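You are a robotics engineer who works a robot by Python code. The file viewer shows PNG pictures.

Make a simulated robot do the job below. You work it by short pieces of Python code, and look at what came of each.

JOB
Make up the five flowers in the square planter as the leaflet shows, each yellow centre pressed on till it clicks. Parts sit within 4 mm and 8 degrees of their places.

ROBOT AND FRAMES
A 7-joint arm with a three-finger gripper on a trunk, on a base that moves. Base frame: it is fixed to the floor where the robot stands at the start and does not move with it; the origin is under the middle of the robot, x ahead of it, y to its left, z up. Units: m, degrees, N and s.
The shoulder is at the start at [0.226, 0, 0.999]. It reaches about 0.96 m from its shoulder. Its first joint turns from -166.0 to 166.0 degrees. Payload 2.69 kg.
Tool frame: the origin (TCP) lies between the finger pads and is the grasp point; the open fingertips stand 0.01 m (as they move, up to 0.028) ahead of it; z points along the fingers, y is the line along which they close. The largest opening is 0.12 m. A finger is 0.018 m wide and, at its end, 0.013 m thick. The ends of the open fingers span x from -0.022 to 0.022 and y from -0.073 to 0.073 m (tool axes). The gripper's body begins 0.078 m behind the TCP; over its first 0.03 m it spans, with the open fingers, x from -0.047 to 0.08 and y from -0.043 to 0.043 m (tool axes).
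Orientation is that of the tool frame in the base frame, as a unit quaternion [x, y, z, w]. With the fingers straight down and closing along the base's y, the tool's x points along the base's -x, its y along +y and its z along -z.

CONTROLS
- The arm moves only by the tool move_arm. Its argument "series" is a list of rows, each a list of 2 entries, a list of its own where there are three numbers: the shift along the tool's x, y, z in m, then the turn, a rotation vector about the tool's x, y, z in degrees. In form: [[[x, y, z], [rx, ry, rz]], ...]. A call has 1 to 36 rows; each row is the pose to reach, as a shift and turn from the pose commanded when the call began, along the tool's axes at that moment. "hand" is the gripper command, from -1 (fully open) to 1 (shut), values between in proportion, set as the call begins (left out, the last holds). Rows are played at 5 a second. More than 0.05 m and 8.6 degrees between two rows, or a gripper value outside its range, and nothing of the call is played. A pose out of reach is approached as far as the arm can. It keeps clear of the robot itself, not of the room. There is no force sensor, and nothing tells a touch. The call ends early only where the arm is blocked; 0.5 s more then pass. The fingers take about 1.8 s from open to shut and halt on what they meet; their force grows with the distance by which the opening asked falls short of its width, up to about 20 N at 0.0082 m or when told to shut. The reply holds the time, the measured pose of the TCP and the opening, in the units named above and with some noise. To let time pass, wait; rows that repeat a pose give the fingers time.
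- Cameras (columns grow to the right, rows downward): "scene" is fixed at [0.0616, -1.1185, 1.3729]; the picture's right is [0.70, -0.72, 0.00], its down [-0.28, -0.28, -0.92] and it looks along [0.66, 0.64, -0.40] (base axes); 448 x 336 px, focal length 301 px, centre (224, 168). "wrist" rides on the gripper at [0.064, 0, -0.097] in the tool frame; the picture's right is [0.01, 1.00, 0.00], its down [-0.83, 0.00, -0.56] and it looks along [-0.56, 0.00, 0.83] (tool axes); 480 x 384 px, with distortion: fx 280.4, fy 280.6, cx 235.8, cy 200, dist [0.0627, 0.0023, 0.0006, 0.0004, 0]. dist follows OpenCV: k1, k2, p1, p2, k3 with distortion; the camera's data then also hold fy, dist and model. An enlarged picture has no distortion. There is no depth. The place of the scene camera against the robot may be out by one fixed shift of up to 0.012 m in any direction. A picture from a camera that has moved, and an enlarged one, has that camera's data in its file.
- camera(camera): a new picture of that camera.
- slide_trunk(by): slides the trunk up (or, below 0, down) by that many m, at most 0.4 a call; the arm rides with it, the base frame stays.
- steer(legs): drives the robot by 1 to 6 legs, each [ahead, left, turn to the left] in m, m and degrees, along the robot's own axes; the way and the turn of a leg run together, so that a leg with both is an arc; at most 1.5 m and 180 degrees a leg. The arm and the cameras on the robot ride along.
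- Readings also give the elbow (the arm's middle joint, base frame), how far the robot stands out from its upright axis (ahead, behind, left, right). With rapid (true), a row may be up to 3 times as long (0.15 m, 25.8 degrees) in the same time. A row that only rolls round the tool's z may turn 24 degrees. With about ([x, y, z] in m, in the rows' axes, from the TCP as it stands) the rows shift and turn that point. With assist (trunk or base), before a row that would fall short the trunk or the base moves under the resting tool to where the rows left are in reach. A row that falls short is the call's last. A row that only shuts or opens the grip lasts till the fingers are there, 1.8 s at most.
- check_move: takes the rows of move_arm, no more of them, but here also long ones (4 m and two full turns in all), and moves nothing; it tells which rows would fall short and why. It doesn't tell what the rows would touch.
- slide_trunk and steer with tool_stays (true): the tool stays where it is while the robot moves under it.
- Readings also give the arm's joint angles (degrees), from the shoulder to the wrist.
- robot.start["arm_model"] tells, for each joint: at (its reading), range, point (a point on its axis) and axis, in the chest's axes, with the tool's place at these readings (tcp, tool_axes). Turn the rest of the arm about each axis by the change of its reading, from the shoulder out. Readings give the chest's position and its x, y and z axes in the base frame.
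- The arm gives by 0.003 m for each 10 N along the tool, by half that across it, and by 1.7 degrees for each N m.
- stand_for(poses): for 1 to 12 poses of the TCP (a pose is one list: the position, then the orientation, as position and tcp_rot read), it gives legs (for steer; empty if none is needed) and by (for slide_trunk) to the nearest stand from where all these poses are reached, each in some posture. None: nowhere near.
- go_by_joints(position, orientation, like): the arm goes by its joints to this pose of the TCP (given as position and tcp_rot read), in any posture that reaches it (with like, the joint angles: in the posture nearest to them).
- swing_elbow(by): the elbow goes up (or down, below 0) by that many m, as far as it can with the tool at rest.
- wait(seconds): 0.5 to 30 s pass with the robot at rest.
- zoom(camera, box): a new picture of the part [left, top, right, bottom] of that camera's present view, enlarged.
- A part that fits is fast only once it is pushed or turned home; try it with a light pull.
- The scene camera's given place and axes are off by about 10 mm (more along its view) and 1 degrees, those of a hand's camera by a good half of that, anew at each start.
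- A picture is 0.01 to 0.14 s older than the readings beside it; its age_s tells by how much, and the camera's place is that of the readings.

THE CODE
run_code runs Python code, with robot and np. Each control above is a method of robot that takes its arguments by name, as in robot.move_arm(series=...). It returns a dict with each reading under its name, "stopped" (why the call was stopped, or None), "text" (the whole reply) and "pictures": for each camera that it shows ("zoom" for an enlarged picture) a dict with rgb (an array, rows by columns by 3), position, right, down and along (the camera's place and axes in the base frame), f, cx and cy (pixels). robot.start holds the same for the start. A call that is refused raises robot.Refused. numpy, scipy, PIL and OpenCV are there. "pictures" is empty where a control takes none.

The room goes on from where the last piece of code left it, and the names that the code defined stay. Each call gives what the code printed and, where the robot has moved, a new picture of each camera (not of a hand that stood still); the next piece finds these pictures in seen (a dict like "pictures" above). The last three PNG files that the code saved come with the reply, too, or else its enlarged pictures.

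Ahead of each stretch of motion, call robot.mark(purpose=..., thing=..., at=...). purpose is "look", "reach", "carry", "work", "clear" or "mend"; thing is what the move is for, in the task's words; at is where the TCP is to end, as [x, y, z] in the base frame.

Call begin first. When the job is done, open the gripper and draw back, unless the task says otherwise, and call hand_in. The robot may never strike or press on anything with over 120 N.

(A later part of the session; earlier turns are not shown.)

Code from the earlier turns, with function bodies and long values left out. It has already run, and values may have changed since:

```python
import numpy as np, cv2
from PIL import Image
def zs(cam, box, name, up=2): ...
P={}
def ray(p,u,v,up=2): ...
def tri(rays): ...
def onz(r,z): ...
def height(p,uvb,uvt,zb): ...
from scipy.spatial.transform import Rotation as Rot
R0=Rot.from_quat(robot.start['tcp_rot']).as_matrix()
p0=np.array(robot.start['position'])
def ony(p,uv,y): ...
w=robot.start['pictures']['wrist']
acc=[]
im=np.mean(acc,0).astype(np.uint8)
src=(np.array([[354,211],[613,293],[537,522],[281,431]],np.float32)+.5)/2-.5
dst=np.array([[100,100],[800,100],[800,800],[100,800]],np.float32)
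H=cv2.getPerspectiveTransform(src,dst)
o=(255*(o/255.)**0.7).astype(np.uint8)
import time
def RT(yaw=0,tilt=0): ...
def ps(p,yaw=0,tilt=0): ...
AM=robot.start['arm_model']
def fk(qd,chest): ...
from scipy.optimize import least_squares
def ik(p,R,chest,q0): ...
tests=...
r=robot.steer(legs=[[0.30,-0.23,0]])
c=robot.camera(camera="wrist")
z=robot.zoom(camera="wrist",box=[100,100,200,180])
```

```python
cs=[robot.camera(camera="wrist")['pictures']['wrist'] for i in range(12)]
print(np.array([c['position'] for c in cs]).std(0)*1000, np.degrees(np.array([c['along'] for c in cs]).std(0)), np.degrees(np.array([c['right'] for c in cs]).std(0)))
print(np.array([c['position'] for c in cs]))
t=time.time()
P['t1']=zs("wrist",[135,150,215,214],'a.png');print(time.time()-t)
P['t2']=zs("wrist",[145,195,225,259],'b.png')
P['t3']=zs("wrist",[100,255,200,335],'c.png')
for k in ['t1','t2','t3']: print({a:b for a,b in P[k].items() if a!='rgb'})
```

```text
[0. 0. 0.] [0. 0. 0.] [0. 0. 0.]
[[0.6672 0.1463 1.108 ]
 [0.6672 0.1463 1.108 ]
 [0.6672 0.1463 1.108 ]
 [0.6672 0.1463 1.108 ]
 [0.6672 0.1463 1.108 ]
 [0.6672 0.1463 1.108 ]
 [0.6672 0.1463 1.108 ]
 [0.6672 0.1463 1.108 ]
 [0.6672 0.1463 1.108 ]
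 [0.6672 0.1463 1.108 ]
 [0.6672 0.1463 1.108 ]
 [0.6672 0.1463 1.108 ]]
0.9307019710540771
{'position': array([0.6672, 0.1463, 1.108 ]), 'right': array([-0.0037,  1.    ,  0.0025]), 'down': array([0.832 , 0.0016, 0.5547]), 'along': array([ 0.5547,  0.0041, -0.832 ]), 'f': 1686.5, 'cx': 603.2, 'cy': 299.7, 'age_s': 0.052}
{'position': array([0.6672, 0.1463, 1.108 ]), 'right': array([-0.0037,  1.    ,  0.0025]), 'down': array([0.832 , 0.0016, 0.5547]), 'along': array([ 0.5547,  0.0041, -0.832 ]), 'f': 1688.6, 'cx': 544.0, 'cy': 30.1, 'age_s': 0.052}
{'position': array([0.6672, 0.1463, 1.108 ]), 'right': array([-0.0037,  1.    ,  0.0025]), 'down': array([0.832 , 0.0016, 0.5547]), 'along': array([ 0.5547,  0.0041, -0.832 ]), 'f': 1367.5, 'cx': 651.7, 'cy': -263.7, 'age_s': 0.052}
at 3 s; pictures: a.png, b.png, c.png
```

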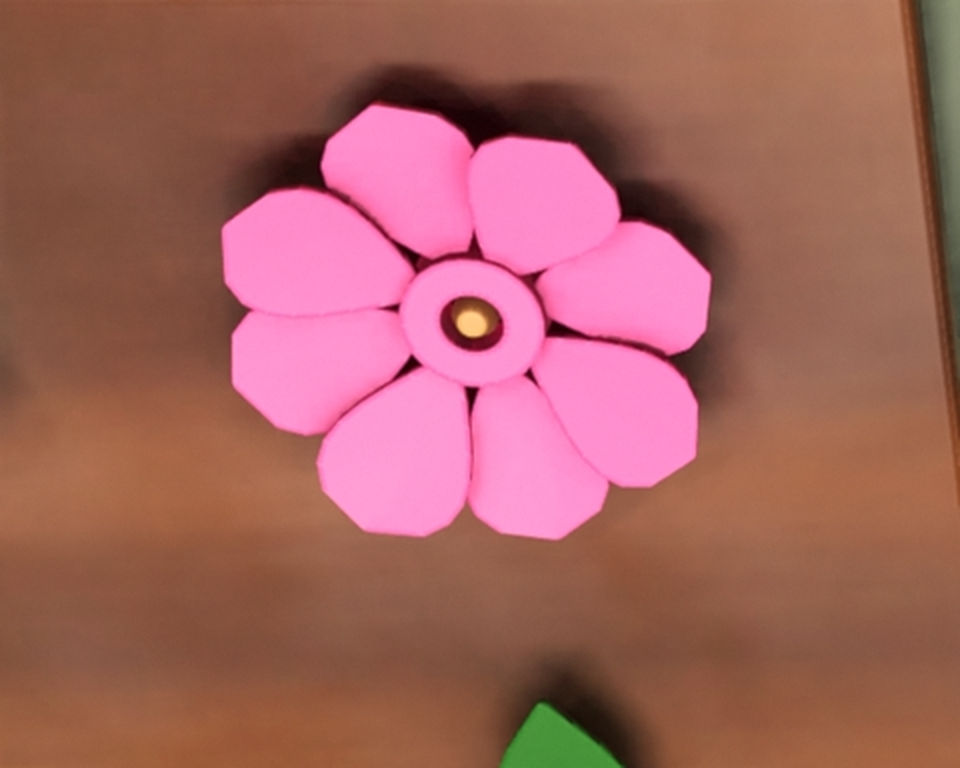

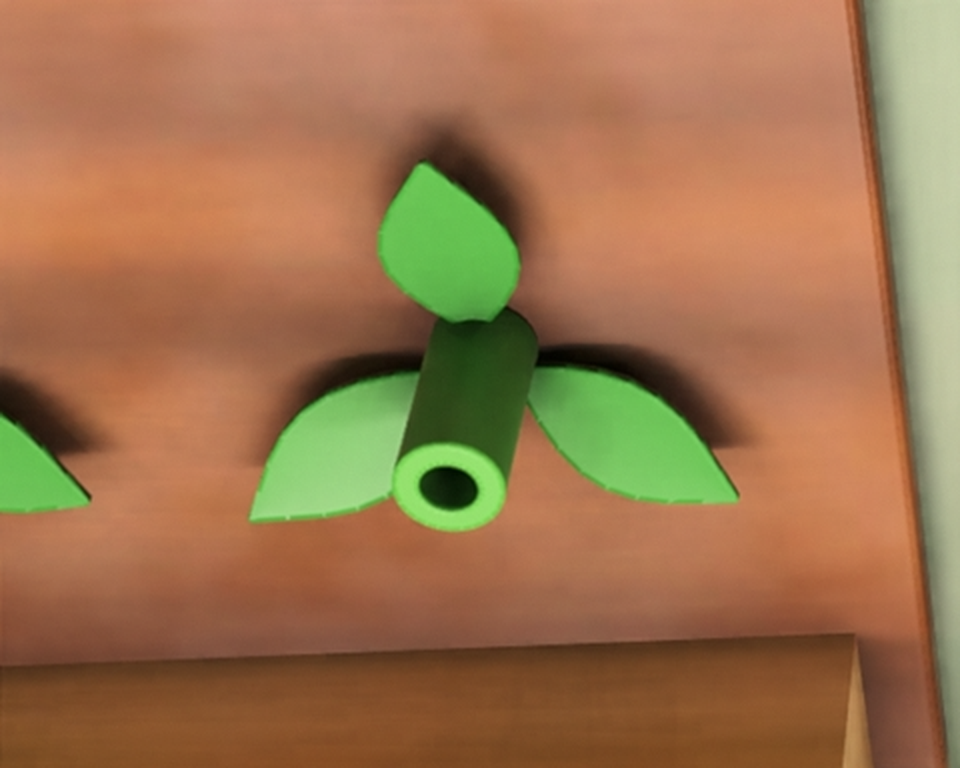

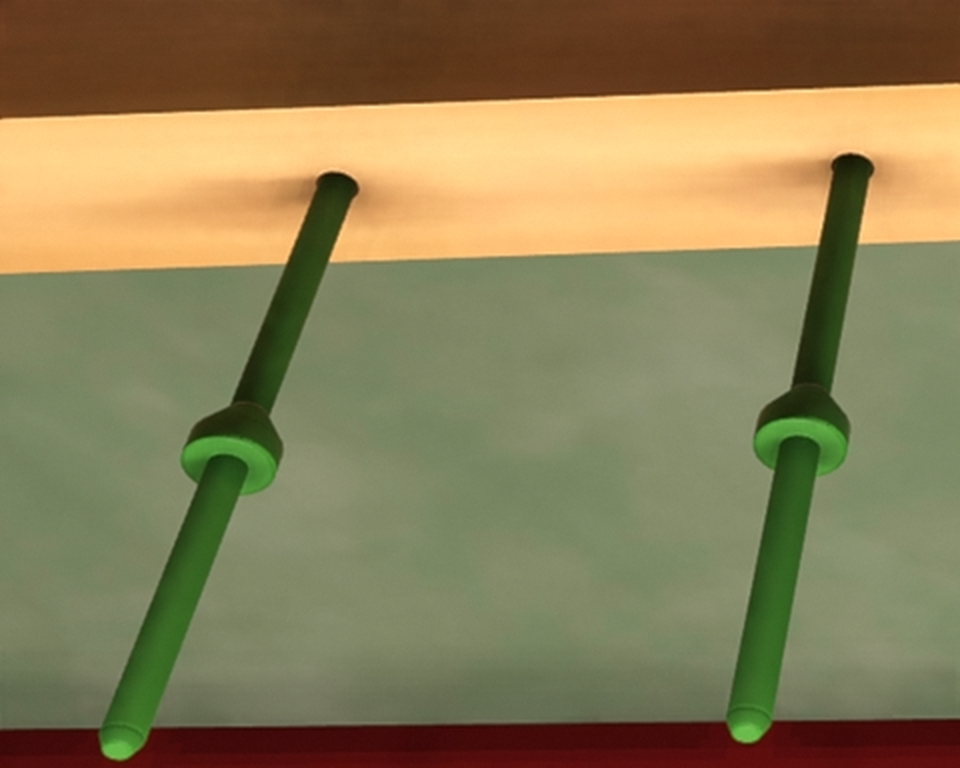

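```python
print({a:b for a,b in seen['wrist'].items() if a!='rgb'})
for i in range(3):
    c=robot.check_move(series=[[[0,0,0.001],[0,0,0]]]); print(c['text'])
    print(robot.camera(camera="wrist")['pictures']['wrist']['position'])
for i in range(3):
    c=robot.stand_for(poses=[ps((0.9,0,1.0))]); print(c['text'])
    print(robot.camera(camera="wrist")['pictures']['wrist']['position'])
print(r['position'],r['tcp_rot'],r['joint angles'],r['pictures'].keys())
```

```text
{'position': array([0.6672, 0.1463, 1.108 ]), 'right': array([-0.0037,  1.    ,  0.0025]), 'down': array([0.832 , 0.0016, 0.5547]), 'along': array([ 0.5547,  0.0041, -0.832 ]), 'f': 280.4, 'cx': 235.8, 'cy': 200.0, 'fy': 280.6, 'dist': array([0.0627, 0.0023, 0.0006, 0.0004, 0.    ]), 'model': 'radial', 'age_s': 0.052}
every row is in reach
[0.6672 0.1463 1.108 ]
every row is in reach
[0.6672 0.1463 1.108 ]
every row is in reach
[0.6672 0.1463 1.108 ]
legs: []
by: 0.0
[0.6672 0.1463 1.108 ]
legs: []
by: 0.0
[0.6672 0.1463 1.108 ]
legs: []
by: 0.0
[0.6672 0.1463 1.108 ]
[0.7309, 0.1458, 1.0109] [0.001, 1.0, 0.0, 0.0] [-4.5, 109.4, -66.7, 104.6, -64.4, 106.0, -63.3] dict_keys([])
at 3 s; pictures: scene, wrist
```

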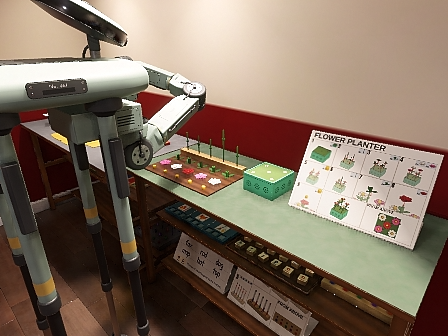

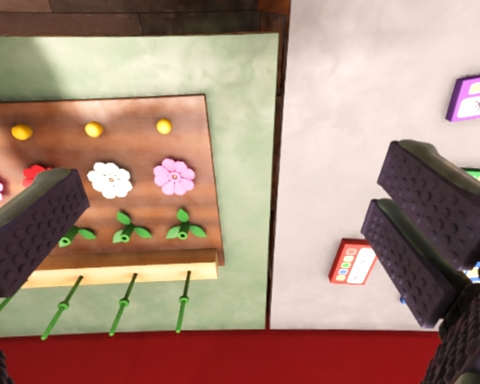

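```python
from scipy.ndimage import map_coordinates, gaussian_filter
import pickle
W0=robot.start['pictures']['wrist']
KW=np.array([[W0['f'],0,W0['cx']],[0,W0['fy'],W0['cy']],[0,0,1]]); DW=W0['dist']
def orth(M):
    u,s,vt=np.linalg.svd(M); return u@vt
def T_(R,p):
    T=np.eye(4);T[:3,:3]=R;T[:3,3]=p;return T
def camT(p): return T_(orth(np.array([p['right'],p['down'],p['along']]).T),p['position'])
inv=np.linalg.inv
def dT(v): return T_(Rot.from_rotvec(v[3:6]).as_matrix(),v[:3])
def lg(T): return np.r_[T[:3,3],Rot.from_matrix(T[:3,:3]).as_rotvec()]
def tf(T,X): return np.asarray(X)@T[:3,:3].T+T[:3,3]
def tcpT(r): return T_(Rot.from_quat(r['tcp_rot']).as_matrix(),r['position'])
Xg=inv(tcpT(robot.start))@camT(W0); Xg[:3,3]=[0.064,0,-0.097]   # given mount
X=Xg.copy()                                                     # best estimate of the mount
def pix(Xc):
    Xc=np.atleast_2d(Xc).astype(float)
    return cv2.projectPoints(Xc,np.zeros(3),np.zeros(3),KW,DW)[0].reshape(-1,2)
def zat(Xc,w=80,cam='wrist'):
    if cam=='wrist': u,v=pix(Xc)[0]; Wd,Hd=480,384
    else: u,v=224+301.2*Xc[0]/Xc[2],168+301.2*Xc[1]/Xc[2]; Wd,Hd=448,336
    h=w*Hd/Wd
    l=int(np.clip(round(u-w/2),0,Wd-w)); t=int(np.clip(round(v-h/2),0,Hd-h))
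    return robot.zoom(camera=cam,box=[l,t,l+int(w),t+int(round(h))])['pictures']['zoom']
def prj(p,Xc):
    Xc=np.atleast_2d(Xc); return np.c_[p['cx']+p['f']*Xc[:,0]/Xc[:,2],p['cy']+p['f']*Xc[:,1]/Xc[:,2]]
def nrm(p,uv):
    uv=np.asarray(uv,float); return (uv-[p['cx'],p['cy']])/p['f']
def samp(im,uv):
    return np.stack([map_coordinates(im[...,c],[uv[...,1],uv[...,0]],order=1,mode='nearest') for c in range(im.shape[2])],-1)
def circ(c,r,n=72,a=(0,360),ax=None):
    t=np.radians(np.linspace(a[0],a[1],n,endpoint=(a[1]-a[0]<360)))
    e1,e2=np.array([1.,0,0]),np.array([0,1.,0])
    if ax is not None:
        e1=e1-ax*(e1@ax);e1/=np.linalg.norm(e1);e2=np.cross(ax,e1)
    return np.asarray(c)+r*(np.outer(np.cos(t),e1)+np.outer(np.sin(t),e2))
def fitcirc(p,Tc,c,r,sign=1,search=40,wt=(1,1,1),a=(0,360),ax=None,band=4):
    """horizontal circle about c; sign +1: brighter outside. returns normalized centre, scale, rms, score, drawn pts"""
    im=gaussian_filter((p['rgb'].astype(float)@np.array(wt,float))/np.sum(np.abs(wt)),0.8)[...,None]
    Ti=inv(Tc); E=prj(p,tf(Ti,circ(c,r,72,a,ax))); c0=prj(p,tf(Ti,c))[0]
    N=prj(p,tf(Ti,circ(c,r*1.01,72,a,ax)))-E
    Tn=np.gradient(E,axis=0); Nn=np.c_[Tn[:,1],-Tn[:,0]]; Nn/=np.linalg.norm(Nn,axis=1)[:,None]; Nn*=np.sign((Nn*N).sum(1))[:,None]
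    g=np.arange(-search,search+1,1.5); S=np.stack(np.meshgrid(g,g),-1).reshape(-1,1,2)
    best=(-1e9,)
    for s in (0.9,1.0,1.1):
        Es=(c0+(E-c0)*s)[::2]
        d=sign*(samp(im,Es+2.5*Nn[::2]+S)-samp(im,Es-2.5*Nn[::2]+S))[...,0]
        sc=(np.sign(d)*np.sqrt(np.abs(d))).mean(1); i=sc.argmax()
        if sc[i]>best[0]: best=(sc[i],S[i,0],s)
    x=np.r_[best[1],best[2]]
    for it in range(3):
        Es=c0+(E-c0)*x[2]+x[:2]; ts=np.arange(-band,band+.01,0.25)
        pr=samp(im,Es[:,None]+ts[None,:,None]*Nn[:,None])[...,0]
        gr=np.maximum(sign*np.gradient(pr,axis=1),0)**3+1e-9
        off=(gr*ts).sum(1)/gr.sum(1); w=np.minimum(1,gr.max(1)**(1/3)/np.median(gr.max(1)**(1/3)))
        A=np.c_[Nn,((E-c0)*Nn).sum(1)]
        s=least_squares(lambda d:(A@d-off)*w,np.zeros(3),loss='soft_l1',f_scale=0.4); x=x+s.x
    return dict(n=nrm(p,c0+x[:2]),s=x[2],rms=float(np.sqrt(np.mean(s.fun**2))),score=best[0],E=c0+(E-c0)*x[2]+x[:2],c=c0+x[:2],d=x[:2])
def crop(p,f,half=60,out=240,extra=()):
    s=out/(2*half); c=f['c']
    M=np.array([[s,0,out/2-s*c[0]],[0,s,out/2-s*c[1]]])
    im=cv2.warpAffine(p['rgb'],M,(out,out),flags=cv2.INTER_CUBIC)
    for e in list(f['E'][::3])+list(extra):
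        q=M@np.r_[e,1]; cv2.circle(im,(int(round(q[0])),int(round(q[1]))),1,(0,255,255),-1)
    return im
def sheet(ims,name,cols=5):
    h=max(i.shape[0] for i in ims);w=max(i.shape[1] for i in ims);cols=min(cols,len(ims))
    o=np.zeros((h*((len(ims)+cols-1)//cols),w*cols,3),np.uint8)
    for k,i in enumerate(ims): o[k//cols*h:k//cols*h+i.shape[0],k%cols*w:k%cols*w+i.shape[1]]=i
    Image.fromarray(o).save(name)
# rough landmarks from the two wrist views so far
for k,a,b in [('ring0',ray(P['w1'],419,335),ray(P['t1'],472,320)),('slv0',ray(P['w1'],492,560),ray(P['t2'],448,487)),('bar0',ray(P['w1'],561,692),ray(P['t3'],852,167)),('bar1',ray(P['w1'],313,697),ray(P['t3'],337,186))]:
    print(k,*tri([a,b]))
P['f1']=zs("wrist",[350,130,430,194],'a.png')
P['f2']=zs("wrist",[345,185,425,249],'b.png')
P['f3']=zs("wrist",[30,155,110,219],'c.png')
```

```text
ring0 [0.8479 0.0669 0.7816] [0.0001, 0.0001]
slv0 [0.9328 0.0719 0.8016] [0.0002, 0.0002]
bar0 [1.0004 0.0769 0.8078] [0.0006, 0.0006]
bar1 [ 1.0051 -0.0058  0.8074] [0.0005, 0.0005]
at 3 s; pictures: a.png, b.png, c.png
```

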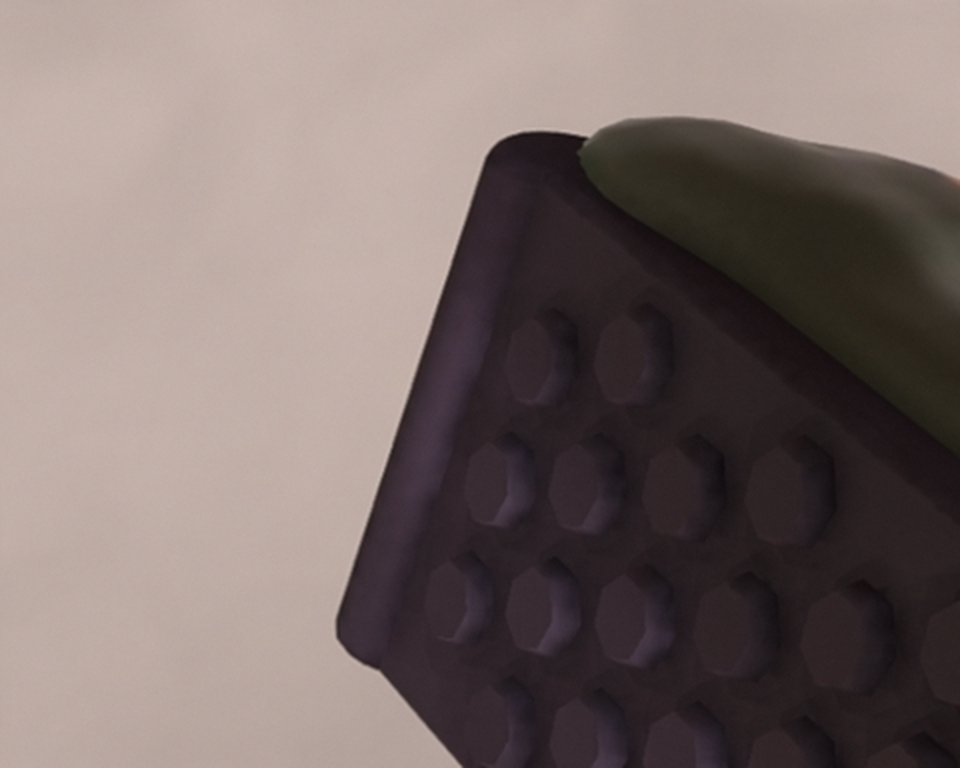

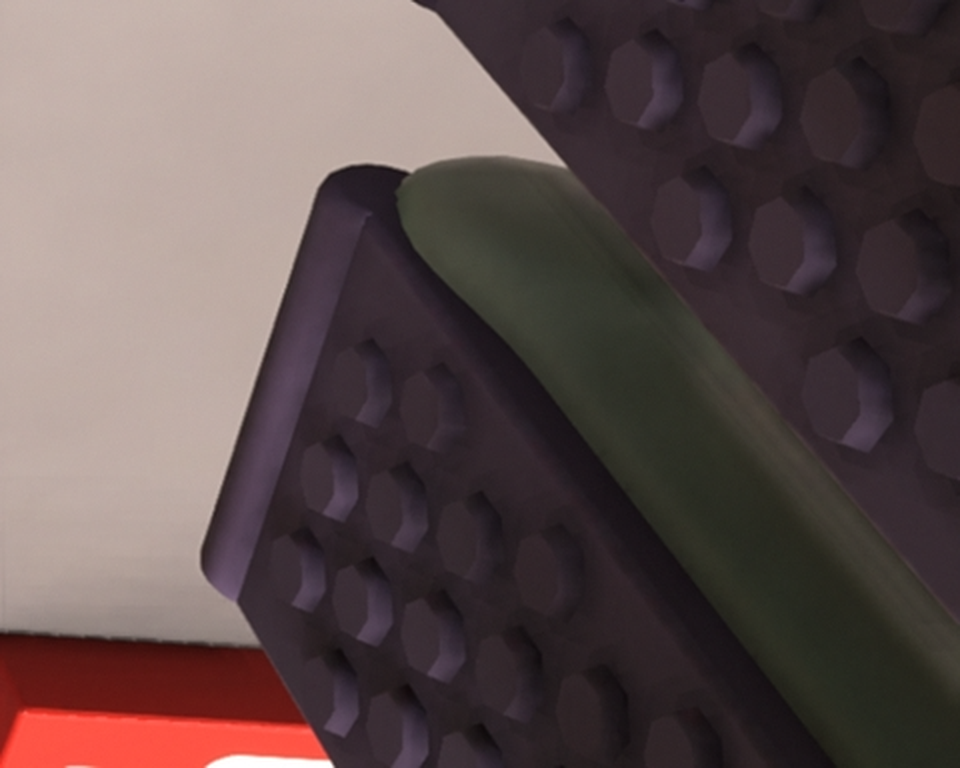

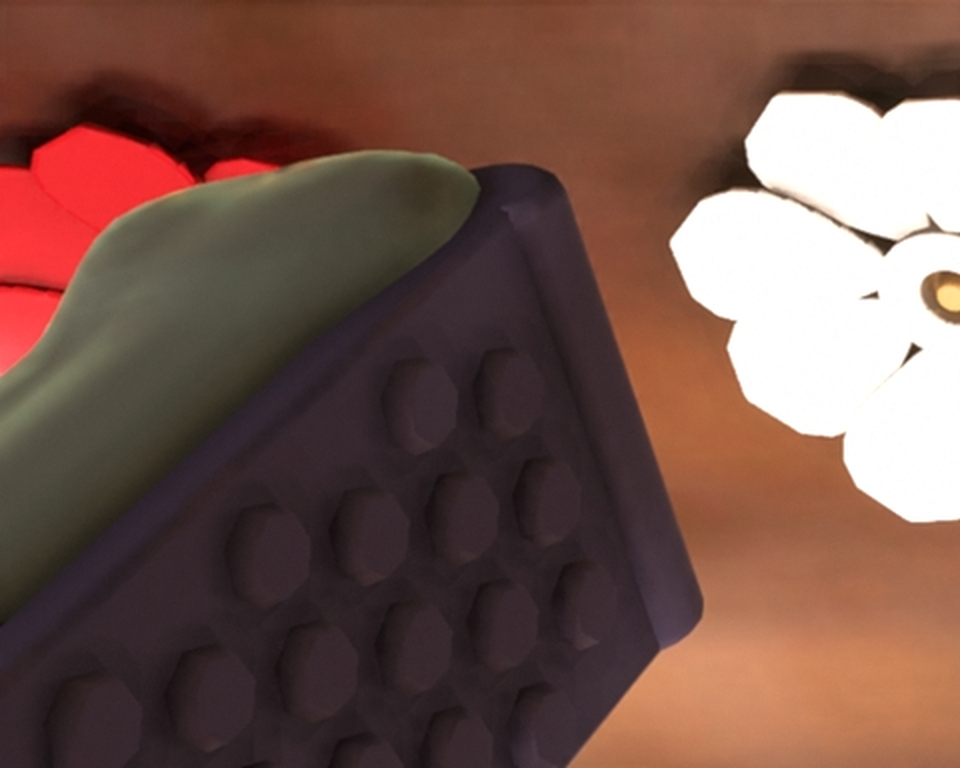

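```python
L={}
dv=np.array([0.0046,-0.0829,0])
for i in range(5):
    L[f'ring{i}']=np.array([0.8479,0.0669,0.7816])+i*dv
    L[f'slv{i}']=np.array([0.9328,0.0719,0.8016])+i*dv
for k,uv in {'hNL':(0.9594,-0.4142),'hFL':(1.0531,-0.414),'hC':(1.0058,-0.4608),'hFR':(1.0527,-0.508),'hNR':(0.9586,-0.5081)}.items():
    L[k]=np.array([uv[0]-0.014,uv[1]+0.005,0.847])
SPEC={'ring':(0.0034,1),'slv':(0.0033,1),'h':(0.0075,-1)}
def spec(k): return SPEC[[s for s in SPEC if k.startswith(s)][0]]
VIEWS=[]
cmd=T_(Rot.from_euler('z',-0.1,degrees=True).as_matrix()@RT(0,0),[0.7310,0.1460,1.0109])
last=r
def curview():
    p=robot.camera(camera='wrist')['pictures']['wrist']
    return dict(Tr=camT(p)@inv(Xg),Tt=tcpT(last),cmd=cmd.copy(),obs={},pics={},img=p['rgb'],q=last['joint angles'],chest=last['chest position'],opening=last['opening'])
def vis(Tc,x,m=12):
    xc=tf(inv(Tc),x)
    if xc[2]<0.03 or abs(xc[0]/xc[2])>1.0 or abs(xc[1]/xc[2])>0.85: return False
    u,v=pix(xc)[0]; return m<u<480-m and m<v<384-m
def observe(V,names,search=40,name='a.png'):
    Tc=V.get('T',V['Tr'])@X; ims=[]
    for k in names:
        if not vis(Tc,L[k]): continue
        xc=tf(inv(Tc),L[k]); p=zat(xc); r_,sg=spec(k)
        f=fitcirc(p,Tc,L[k],r_,sg,search=search)
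        V['pics'][k]=(p,f); ok=f['score']>4 and f['rms']<0.9
        if ok: V['obs'][k]=f['n']
        print(k,'d',f['d'].round(1),'s %.3f rms %.2f sc %.1f'%(f['s'],f['rms'],f['score']),'' if ok else 'REJ')
        im=crop(p,f,half=max(30,1.8*r_*p['f']/xc[2]),out=200); cv2.putText(im,k,(3,15),0,0.5,(255,255,0),1); ims.append(im)
    if ims and name: sheet(ims,name)
V=curview(); VIEWS.append(V)
print(lg(inv(V['Tr'])@V['Tt'])*1000)
observe(V,['ring0','ring1','slv0','slv1','slv2'])
```

```text
[ 0.1989 -0.6549  0.0326  2.6146 -1.0354  0.4472]
ring0 d [-0.4  1.8] s 1.023 rms 0.10 sc 11.5 
ring1 d [-0.9  2.2] s 1.001 rms 0.17 sc 13.2 
slv0 d [-0.2 -0.1] s 1.059 rms 0.11 sc 11.7 
slv1 d [-1.2 -0.4] s 1.050 rms 0.14 sc 11.1 
slv2 d [-0.1 -0.5] s 1.042 rms 0.18 sc 11.7
at 3 s; pictures: a.png
```

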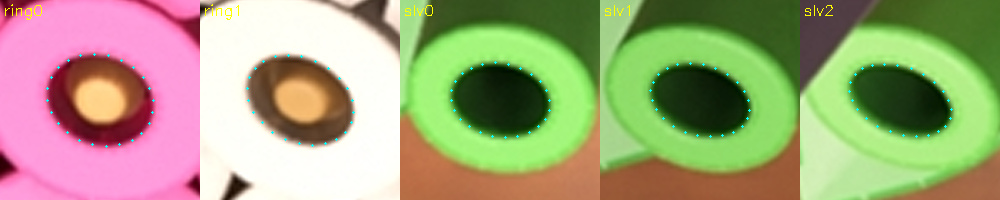

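```python
from scipy.spatial.transform import Slerp
from scipy.interpolate import CubicSpline, PchipInterpolator
def PT(p,yaw=0,tilt=0): return T_(RT(yaw,tilt),p)
def hand_for(o): return float(np.clip(1-o/0.06,-1,1))
def path(Ts,step=0.035,astep=6.5,nmin=1,ease=True,blend=0.02):
    """rows from cmd through the poses Ts; corners are rounded by blend"""
    Ts=[cmd]+list(Ts)
    ps_=np.array([T[:3,3] for T in Ts]); rs=Rot.from_matrix([T[:3,:3] for T in Ts])
    seg=np.maximum(np.linalg.norm(np.diff(ps_,axis=0),axis=1)/step,np.degrees((rs[:-1].inv()*rs[1:]).magnitude())/astep)+1e-6
    s=np.r_[0,np.cumsum(seg)]; sl=Slerp(s,rs); S=s[-1]
    n=max(nmin,int(np.ceil(S+(1.0 if ease and S>1.5 else 0))))
    w=np.ones(n)
    if ease and n>=3: w[0]=0.55;w[-1]=0.45
    t=np.clip(np.cumsum(w)/w.sum()*S,0,S); out=[]
    for ti in t:
        b=min(blend/step,ti,S-ti); tt=ti+np.linspace(-b,b,9)
        p=np.array([np.interp(tt,s,ps_[:,k]).mean() for k in range(3)])
        out.append(T_(sl(ti).as_matrix(),p))
    return out
def rows_of(Ts):
    Ci=inv(cmd); o=[]
    for T in Ts:
        v=lg(Ci@T); o.append([[float(round(a,5)) for a in v[:3]],[float(round(a,3)) for a in np.degrees(v[3:])]])
    return o
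LOG=[]
def play(Ts,opening=None,quiet=False):
    global cmd,last
    rows=rows_of(Ts); kw={} if opening is None else dict(hand=hand_for(opening))
    chk=robot.check_move(series=rows)
    if 'every row is in reach' not in chk['text']:
        print('CHECK',chk['text']); raise RuntimeError('out of reach')
    r=robot.move_arm(series=rows,**kw)
    cmd=cmd@dT(np.r_[rows[-1][0],np.radians(rows[-1][1])]); last=r
    e=np.array(r['position'])-cmd[:3,3]; er=np.degrees(Rot.from_matrix(tcpT(r)[:3,:3]@cmd[:3,:3].T).as_rotvec())
    LOG.append((cmd.copy(),{k:v for k,v in r.items() if k!='pictures'}))
    if not quiet: print('t',r['time'],'pos',r['position'],'err mm',(e*1000).round(1),'deg',er.round(2),'open',r['opening'],'q',r['joint angles'],'elbow',np.round(r['elbow'],2),'trunk',r['trunk travel left (down, up)'][1])
    if r['stopped']: print('STOPPED',r['text']); raise RuntimeError('stopped')
    return r
def go(Ts,opening=None,**kw):
    if isinstance(Ts,np.ndarray): Ts=[Ts]
    return play(path(Ts,**kw),opening)
P['t4']=zs("wrist",[20,265,120,345],'b.png')
V['pics']['stems']=[P['t3'],P['t4']]
robot.mark(purpose="reach",thing="first short stem",at=[0.995,0.078,0.895])
r=go(PT((0.83,0.105,0.985),-12,12),opening=0.06)
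print(r['text'])
V=curview(); VIEWS.append(V)
print(lg(inv(V['Tr'])@V['Tt'])*1000, lg(inv(V['Tr'])@V['cmd'])*1000)
observe(V,[k for k in L])
```

```text
t 4.6 pos [0.829, 0.1052, 0.9848] err mm [-1.   0.2 -0.2] deg [0.23 0.08 0.02] open 0.06 q [5.2, 110.4, -71.4, 107.6, -75.3, 105.9, -62.4] elbow [ 0.86 -0.23  1.14] trunk 0.037
time: 4.6
position: [0.829, 0.1052, 0.9848]
tcp_rot: [0.104, 0.989, -0.009, 0.103]
opening: 0.06
joint angles: [5.2, 110.4, -71.4, 107.6, -75.3, 105.9, -62.4]
elbow: [0.8579, -0.2297, 1.1353]
joints allow a turn about the tool's z of: [240.0, -110.0]
trunk travel left (down, up): [-0.576, 0.037]
robot x, y, heading: [0.2974, -0.2332, -0.2]
stands out: [0.633, 0.306, 0.394, 0.306]
chest position: [0.4256, -0.2314, 1.0]
chest axes: [[1.0, -0.0017, 0.0], [0.0017, 1.0, 0.0], [0.0, 0.0, 1.0]]
[ 0.5553 -0.1661 -1.3935 -0.3004  0.1579 -0.2667] [-0.483  -0.1562 -1.3795  3.2969 -2.1237 -0.7557]
ring0 d [-1.3  1.8] s 1.027 rms 0.11 sc 11.4 
slv0 d [-0.9 -2.1] s 1.068 rms 0.08 sc 11.3 
ring1 d [1.  4.5] s 1.008 rms 0.24 sc 12.8 
slv1 d [25.2 10.3] s 1.101 rms 1.13 sc 2.9 REJ
ring2 d [5.6 6. ] s 1.017 rms 0.20 sc 7.4 
slv2 d [1.9 0.5] s 1.052 rms 0.12 sc 11.5 
slv3 d [6.4 0.6] s 1.040 rms 0.14 sc 11.9
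at 5 s; pictures: scene, wrist, b.png, a.png
```

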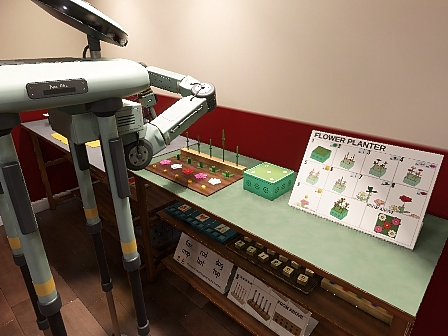

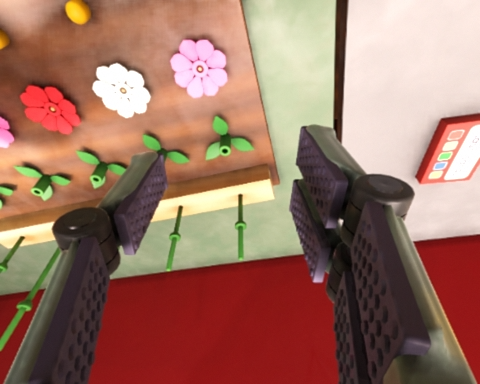

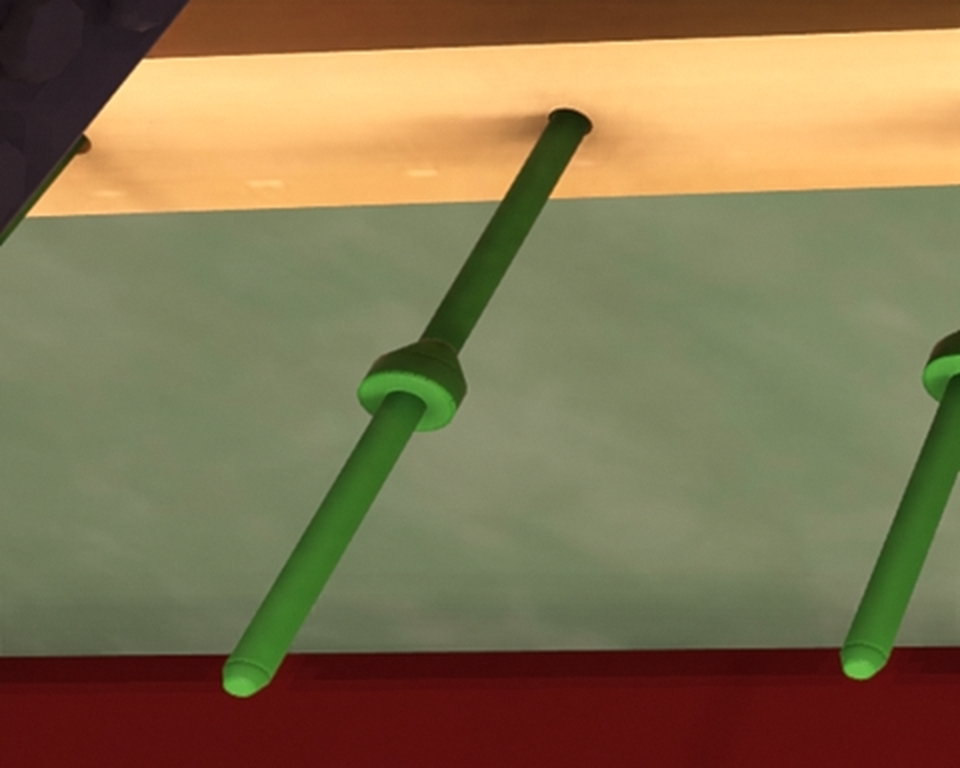

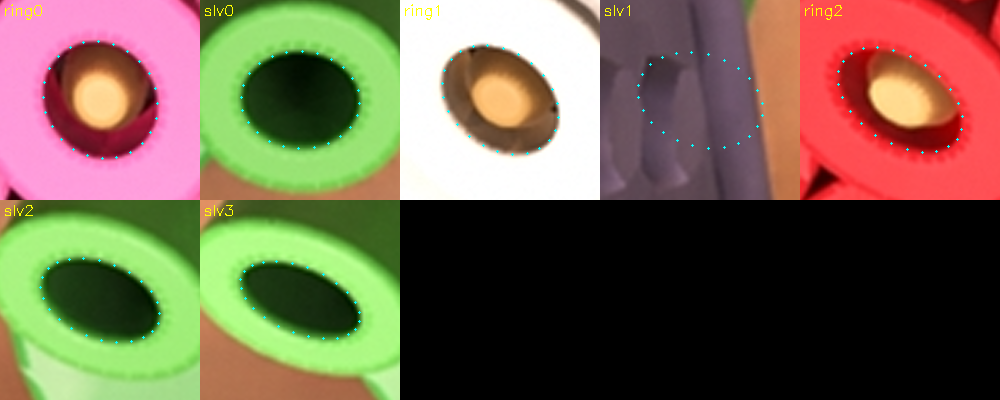

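```python
P['u1']=zs("wrist",[195,190,295,270],'a.png')
P['u2']=zs("wrist",[130,198,230,278],'d.png')
V['pics']['stems']=[P['u1'],P['u2']]
P['u3']=zs("wrist",[270,115,370,195],'b.png')
P['u4']=zs("wrist",[110,135,190,199],'c.png')
Image.open('a.png').save('e.png')
```

```text
at 5 s; pictures: b.png, c.png, e.png
```

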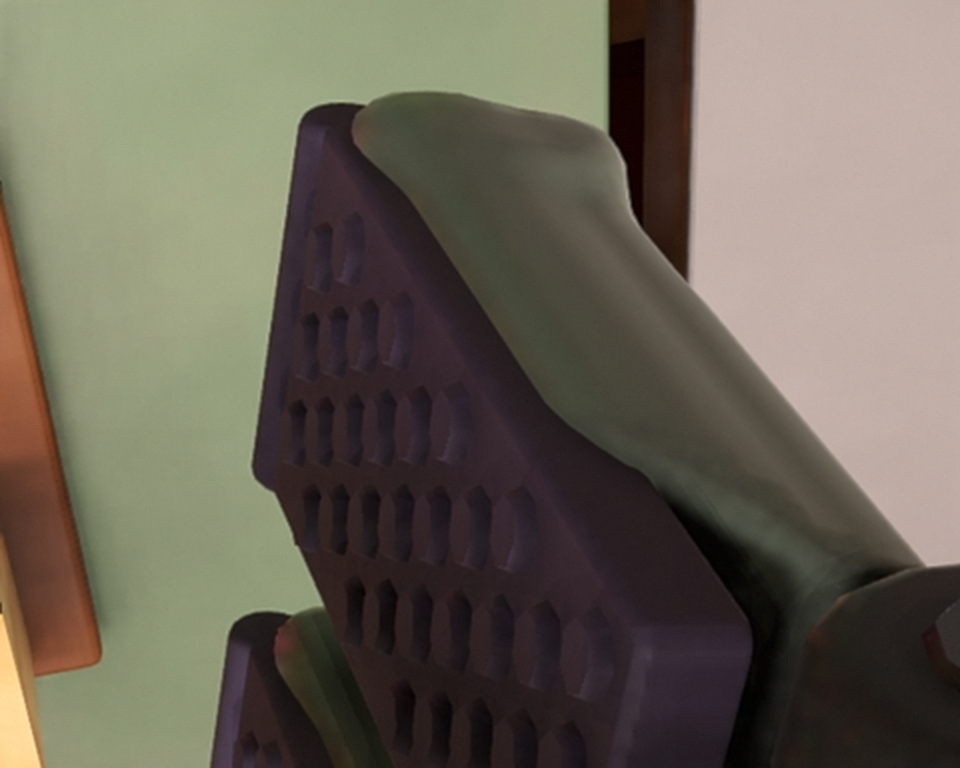

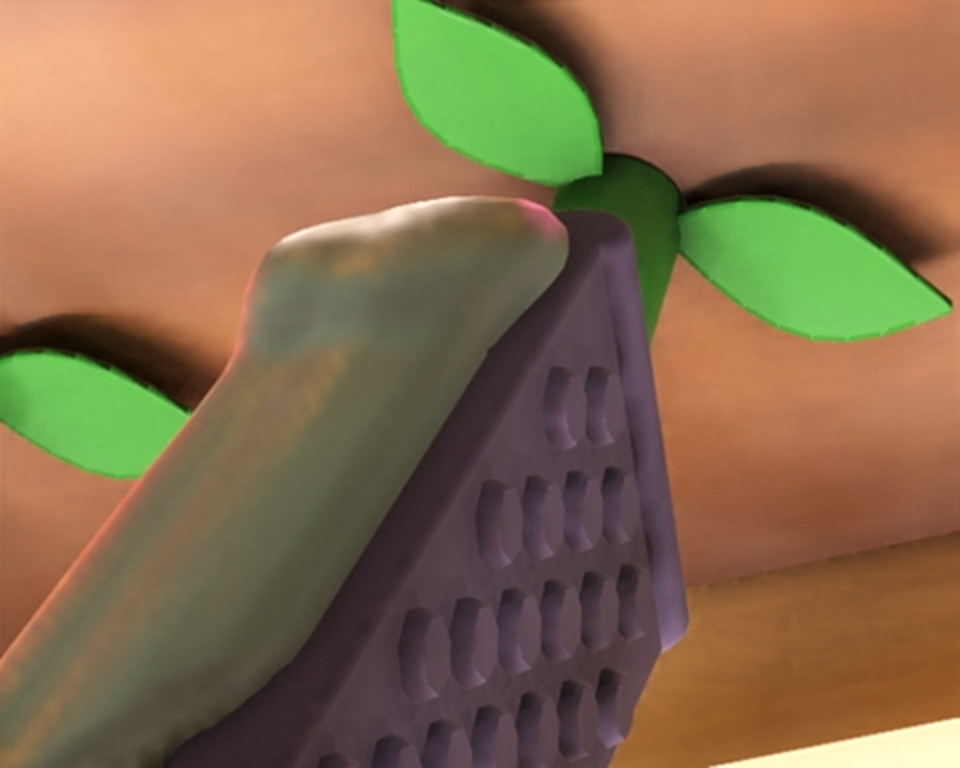

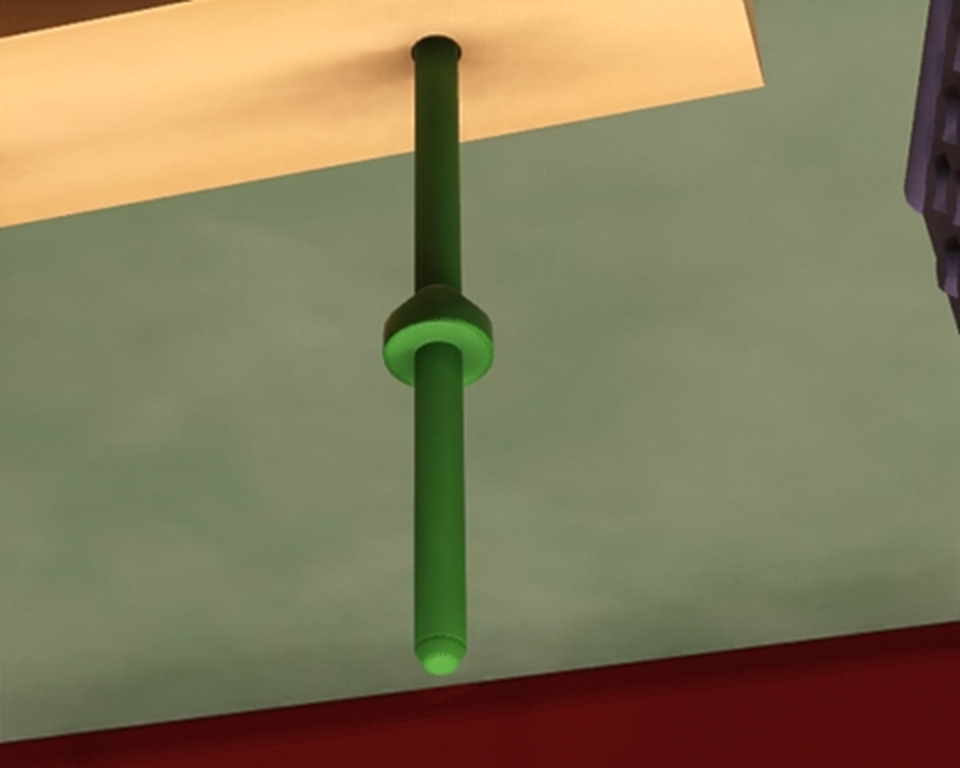

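```python
def n2(p,u,v): return nrm(p,[(u+.5)/2-.5,(v+.5)/2-.5])
FO=[(n2(P['f1'],487,160),0.013,1,1,0.12),(n2(P['f1'],336,625),0.013,-1,1,0.12),(n2(P['f2'],318,195),-0.013,1,1,0.12),(n2(P['f2'],201,560),-0.013,-1,1,0.12),
(n2(P['f3'],560,180),0,1,-1,0.12),(n2(P['f3'],704,600),0,-1,-1,0.12),
(n2(P['u3'],300,122),0.013,1,1,0.06),(n2(P['u3'],252,465),0.013,-1,1,0.06),(n2(P['u3'],230,635),-0.013,1,1,0.06),(n2(P['u4'],632,232),0,1,-1,0.06),(n2(P['u4'],689,622),0,-1,-1,0.06)]
def fres(Xc,w,dl,zs_):
    Xi=inv(Xc);o=[]
    for n,x0,e,s,op in FO:
        rl=0.0012
        c=np.array([x0+e*w,s*(op/2+dl+rl),zs_[op]-rl]); d=c-Xc[:3,3]; d[0]=0; d/=np.linalg.norm(d)
        nn=np.array([0,-d[2],d[1]])*s
        q=tf(Xi,c+rl*nn); o+=list((q[:2]/q[2]-n)*q[2]/0.0002)
    return np.array(o)
def f(x):
    return np.r_[fres(Xg@dT(x[:6]),x[6],x[7],{0.12:x[8],0.06:x[9]}),x[:3]/0.006,x[3:6]/0.01,(x[8]-0.01)/0.0005,x[7]/0.002]
s=least_squares(f,np.r_[np.zeros(6),0.0085,0,0.01,0.025],x_scale=0.001)
print(s.x*1000, s.fun.round(1)); print((Xg@dT(s.x[:6]))[:3,3]); print(np.sqrt(np.diag(inv(s.jac.T@s.jac)))*1000)
for k,a,b in [('tip',(748,731),(440,663)),('collar',(801,449),(438,353)),('hole',(852,168),(436,52))]:
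    print(k,*tri([ray(P['t3'],*a),ray(P['u1'],*b)]))
```

```text
[ 3.0584 -1.3786  5.2787  2.9294 -3.9116 -7.7715  8.4652  0.1687  9.9642
 26.5902] [ 0.4 -0.2  0.1  0.5  0.5 -0.9 -0.  -0.5  0.3  0.4 -0.7 -0.2 -0.2  0.6
 -0.2  1.  -0.5 -0.3  0.3  0.2  0.1 -0.7  0.5 -0.2  0.9  0.3 -0.4 -0.8
 -0.1  0.1]
[ 0.0622  0.0031 -0.0918]
[0.8588 0.9175 0.6312 7.1848 5.9333 1.3303 0.0719 0.226  0.4983 0.6288]
tip [0.9942 0.077  0.9065] [0.0002, 0.0002]
collar [0.9898 0.0782 0.8677] [0.0002, 0.0002]
hole [0.9967 0.0772 0.8108] [0.0, 0.0]
at 5 s; pictures: none, as the robot has not moved
```

```python
S0=camT(robot.start['pictures']['scene']); S=S0.copy()
SOBS={}
man={'ring0':('s2',305,211),'ring1':('s2',436,263),'ring2':('s2',577,318),'ring3':('s2',728,378),'ring4':('s3',473,382),
'slv0':('s2',456,111),'slv1':('s2',588,158),'slv2':('s3',312,148),'slv3':('s3',463,201),'slv4':('s3',624,259),
'hNL':('s4',252,242),'hFL':('s4',415,166),'hC':('s4',442,241),'hFR':('s4',634,240),'hNR':('s4',473,324)}
ims=[]
for k,(pk,u,v) in man.items():
    p=P[pk]; c=onz(ray(p,u,v),L[k][2]+0.018)
    r_,sg=spec(k)
    if k.startswith('slv'): r_,sg=0.0064,-1
    if k.startswith('h'): r_=0.0072
    f=fitcirc(p,S0,c,r_,sg,search=1.5,band=2,wt=(0,0,1) if k[0]=='h' else (1,1,1))
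    print(k,f['d'].round(2),'s %.3f rms %.2f sc %.1f'%(f['s'],f['rms'],f['score']))
    SOBS[k]=(f['n'],0.00012) if k[0]!='r' else (n2(p,u,v),0.0004)
    ims.append(crop(p,f,half=16,out=200))
sheet(ims,'a.png')
def prior(V):
    d=(lg(inv(V['Tr'])@V['Tt'])*np.r_[1,1,1,.8,.8,.8]+lg(inv(V['Tr'])@V['cmd'])*np.r_[1,1,1,.2,.2,.2])/np.r_[3,3,3,2,2,2]
    return V['Tr']@dT(d)
FP=s.x[6:].copy()
def BA(views=None,verbose=True):
    global X,S,FP
    views=[v for v in (views or VIEWS) if v['obs']]
    names=sorted({k for v in views for k in v['obs']}|set(SOBS)); ix={k:i for i,k in enumerate(names)}
    pr=[prior(v) for v in views]; nv=len(views); L0=np.array([L[k] for k in names])
    def f(x,det=False):
        Xc=Xg@dT(x[:6]); Sc=S0@dT(x[6:12]); fp=x[12:16]; dv_=x[16:16+6*nv].reshape(-1,6); Lm=x[16+6*nv:].reshape(-1,3)
        o=[fres(Xc,fp[0],fp[1],{0.12:fp[2],0.06:fp[3]})*0.7,x[:3]/0.006,x[3:6]/0.01,x[6:9]/0.012,x[9:12]/0.017,[(fp[2]-0.01)/0.002,fp[1]/0.002],(dv_/np.r_[[0.0005]*3,[0.0015]*3]).ravel(),((Lm-L0)/0.05).ravel()]
        for j,v in enumerate(views):
            ks=list(v['obs']); q=tf(inv(pr[j]@dT(dv_[j])@Xc),Lm[[ix[k] for k in ks]])
            e=(q[:,:2]/q[:,2:]-np.array([v['obs'][k] for k in ks]))/np.array([0.0003 if k[:2] in('ri','sl') or k[0]=='h' else 0.0007 for k in ks])[:,None]; o.append(e.ravel())
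            if det: print(' view',j,'d',(dv_[j]*1000).round(1),{k:tuple(a.round(1).tolist()) for k,a in zip(ks,e) if np.abs(a).max()>1.5})
        ks=list(SOBS); q=tf(inv(Sc),Lm[[ix[k] for k in ks]])
        e=(q[:,:2]/q[:,2:]-np.array([SOBS[k][0] for k in ks]))/np.array([SOBS[k][1] for k in ks])[:,None]; o.append(e.ravel())
        if det: print(' scene',{k:tuple(a.round(1).tolist()) for k,a in zip(ks,e) if np.abs(a).max()>1.5})
        for pre in ('ring','slv','h','bar'):
            z=Lm[[ix[k] for k in names if k.startswith(pre)],2]
            if len(z): o.append((z-z.mean())/0.0001)
        h={k:Lm[ix[k]] for k in ('hNL','hFL','hC','hFR','hNR')}
        a=h['hFL']-h['hC']; Rz=np.array([[0,-1,0],[1,0,0],[0,0,1.]])
        o+=[(h['hNL']-h['hC']-Rz@a)[:2]/0.00005,(h['hNR']-h['hC']+a)[:2]/0.00005,(h['hFR']-h['hC']+Rz@a)[:2]/0.00005]
        return np.concatenate(o)
    x0=np.r_[lg(inv(Xg)@X),lg(inv(S0)@S),FP,np.zeros(6*nv),L0.ravel()]
    s=least_squares(f,x0,x_scale=0.001,loss='soft_l1',f_scale=2.0)
    x=s.x; X=Xg@dT(x[:6]); S=S0@dT(x[6:12]); FP=x[12:16]
    sd=np.sqrt(np.diag(inv(s.jac.T@s.jac)))*1000
    for j,v in enumerate(views): v['T']=pr[j]@dT(x[16+6*j:22+6*j])
    for k in names: L[k]=x[16+6*nv:].reshape(-1,3)[ix[k]]
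    if verbose:
        f(x,True); print('cost',s.cost,'X',X[:3,3],(x[3:6]*1000).round(1),'sd',sd[:6].round(1),'S',(x[6:12]*1000).round(1),'FP',FP*1000)
        for k in names: print(k,L[k],sd[16+6*nv:].reshape(-1,3)[ix[k]].round(1))
BA()
```

```text
ring0 [-0.56 -0.56] s 1.031 rms 0.10 sc 4.1
ring1 [-0.14 -0.63] s 0.968 rms 0.10 sc 6.3
ring2 [-0.34 -0.8 ] s 1.062 rms 0.74 sc 3.2
ring3 [-0.31 -0.65] s 1.022 rms 0.13 sc 6.8
ring4 [-0.23 -0.27] s 0.995 rms 0.11 sc 7.2
slv0 [ 1.61 -2.71] s 1.732 rms 0.61 sc 0.6
slv1 [-0.32 -0.1 ] s 1.073 rms 0.28 sc 6.2
slv2 [-0.8   0.04] s 1.073 rms 0.27 sc 5.9
slv3 [-0.55  0.36] s 1.069 rms 0.23 sc 6.3
slv4 [0.21 0.05] s 1.073 rms 0.26 sc 6.6
hNL [-0.26  0.05] s 0.975 rms 0.25 sc 9.8
hFL [ 0.18 -0.15] s 0.972 rms 0.26 sc 10.0
hC [ 0.4  -0.12] s 0.977 rms 0.21 sc 9.9
hFR [ 0.03 -0.21] s 0.973 rms 0.18 sc 10.2
hNR [ 0.08 -0.15] s 0.977 rms 0.22 sc 10.2
 view 0 d [-0.  -0.1 -0.  -0.2 -0.2  0.1] {'slv1': (0.2, -1.7)}
 view 1 d [ 0.1  0.1 -0.  -0.   0.1  0.5] {}
 scene {'slv0': (-2.3, 7.0), 'slv1': (1.5, -3.1)}
cost 30.10667883193249 X [ 0.0626  0.0034 -0.093 ] [ 0.3 -6.2 -6.8] sd [0.6 1.3 1.7 5.3 3.9 1.7] S [ 26.   15.4   9.4  -4.5 -22.   -8.9] FP [ 8.4758  0.2158  8.7326 25.357 ]
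hC [ 0.9983 -0.4644  0.8475] [16.7 12.8  9.5]
hFL [ 1.0436 -0.4171  0.8475] [17.5 13.5  9.5]
hFR [ 1.0457 -0.5097  0.8475] [17.6 12.1  9.5]
hNL [ 0.951  -0.4191  0.8475] [15.8 13.5  9.5]
hNR [ 0.953  -0.5118  0.8475] [15.8 12.1  9.5]
ring0 [0.8511 0.0663 0.7763] [1.7 0.9 3.3]
ring1 [ 0.8566 -0.0177  0.7763] [1.7 1.3 3.3]
ring2 [ 0.862  -0.1018  0.7763] [1.8 1.8 3.3]
ring3 [ 0.869  -0.1847  0.7763] [2.4 2.6 3.3]
ring4 [ 0.876  -0.2678  0.7763] [2.6 3.1 3.3]
slv0 [0.9355 0.072  0.7973] [2.1 0.9 3.2]
slv1 [ 0.9405 -0.0117  0.7973] [2.2 1.3 3.2]
slv2 [ 0.9464 -0.0956  0.7972] [2.2 1.8 3.2]
slv3 [ 0.9521 -0.1796  0.7973] [2.3 2.4 3.2]
slv4 [ 0.9591 -0.2626  0.7973] [2.5 2.9 3.2]
at 5 s; pictures: a.png
```

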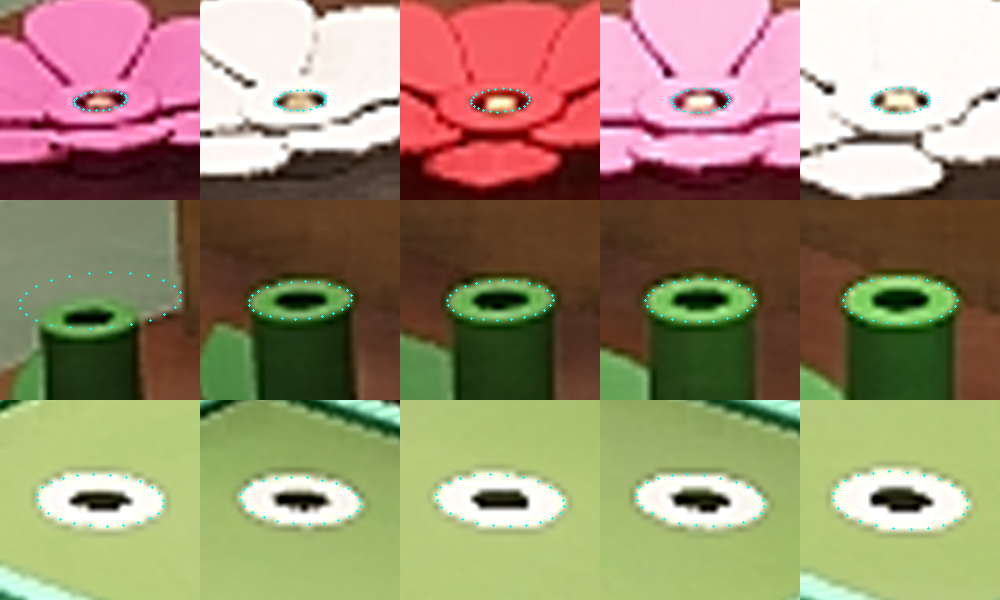

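```python
for k,(pk,u,v) in man.items():
    if k[0]=='h': continue
    p=P[pk]; c=onz(ray(p,u,v),L[k][2]+0.02)
    f=fitcirc(p,S0,c,0.0035,1,search=1.5,band=1.5)
    print(k,f['d'].round(2),'s %.3f rms %.2f sc %.1f'%(f['s'],f['rms'],f['score']))
    SOBS[k]=(f['n'],0.00015 if k!='ring2' else 0.0004)
BA()
r=go(PT((0.955,0.089,0.938),-15,30),opening=0.03)
V=curview(); VIEWS.append(V)
print(lg(inv(V['Tr'])@V['Tt'])*1000, lg(inv(V['Tr'])@V['cmd'])*1000)
P['v1']=zs("wrist",[150,50,340,230],'a.png')
```

```text
ring0 [-0.55 -0.56] s 1.008 rms 0.11 sc 4.1
ring1 [-0.14 -0.63] s 0.946 rms 0.10 sc 6.3
ring2 [-0.33 -0.6 ] s 1.067 rms 0.17 sc 3.4
ring3 [-0.31 -0.65] s 1.000 rms 0.13 sc 6.9
ring4 [-0.23 -0.27] s 0.973 rms 0.12 sc 7.2
slv0 [-0.36 -0.03] s 0.962 rms 0.11 sc 2.8
slv1 [-0.2  -0.13] s 0.929 rms 0.13 sc 2.6
slv2 [-0.79 -0.  ] s 0.942 rms 0.13 sc 3.4
slv3 [-0.55  0.28] s 0.937 rms 0.15 sc 5.3
slv4 [ 0.17 -0.03] s 0.930 rms 0.10 sc 7.5
 view 0 d [-0.1 -0.1 -0.   0.3 -0.4 -0.1] {}
 view 1 d [ 0.1  0.1 -0.  -0.4  0.4  0.5] {}
 scene {}
cost 4.446471950286415 X [ 0.0624  0.0032 -0.0931] [ 2.4 -4.6 -7.1] sd [0.5 1.2 1.6 4.8 3.6 1.7] S [  9.9  17.2   2.5  -4.1 -10.7  -3.6] FP [ 8.4732  0.2191  8.7531 25.4174]
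hC [ 0.997  -0.4642  0.8454] [16.7 12.5  9.5]
hFL [ 1.0432 -0.4171  0.8454] [17.6 13.2  9.5]
hFR [ 1.0441 -0.5104  0.8454] [17.6 11.8  9.5]
hNL [ 0.9499 -0.418   0.8454] [15.9 13.2  9.5]
hNR [ 0.9508 -0.5114  0.8454] [15.9 11.8  9.5]
ring0 [0.8506 0.0668 0.7766] [1.5 0.8 3.1]
ring1 [ 0.8561 -0.0171  0.7766] [1.6 1.2 3.1]
ring2 [ 0.8616 -0.1008  0.7766] [1.7 1.7 3.1]
ring3 [ 0.8669 -0.1846  0.7766] [1.9 2.2 3.1]
ring4 [ 0.8723 -0.2686  0.7766] [2.1 2.7 3.1]
slv0 [0.9355 0.0724 0.7965] [2.  0.9 3.1]
slv1 [ 0.941  -0.0116  0.7965] [2.  1.2 3. ]
slv2 [ 0.9465 -0.0953  0.7965] [2.1 1.7 3. ]
slv3 [ 0.952  -0.1791  0.7965] [2.2 2.2 3.1]
slv4 [ 0.9575 -0.2628  0.7965] [2.3 2.7 3.1]
t 6.0 pos [0.9556, 0.0885, 0.9389] err mm [ 0.6 -0.5  0.9] deg [ 0.01  0.08 -0.1 ] open 0.0305 q [7.6, 111.3, -84.7, 105.0, -95.8, 100.8, -69.2] elbow [ 0.86 -0.24  1.13] trunk 0.037
[ 0.291  -0.7941 -1.0051  1.0723 -0.7888 -1.1426] [ 1.3553 -0.4699 -0.574   0.0575 -2.1321 -2.6645]
at 6 s; pictures: scene, wrist, a.png
```

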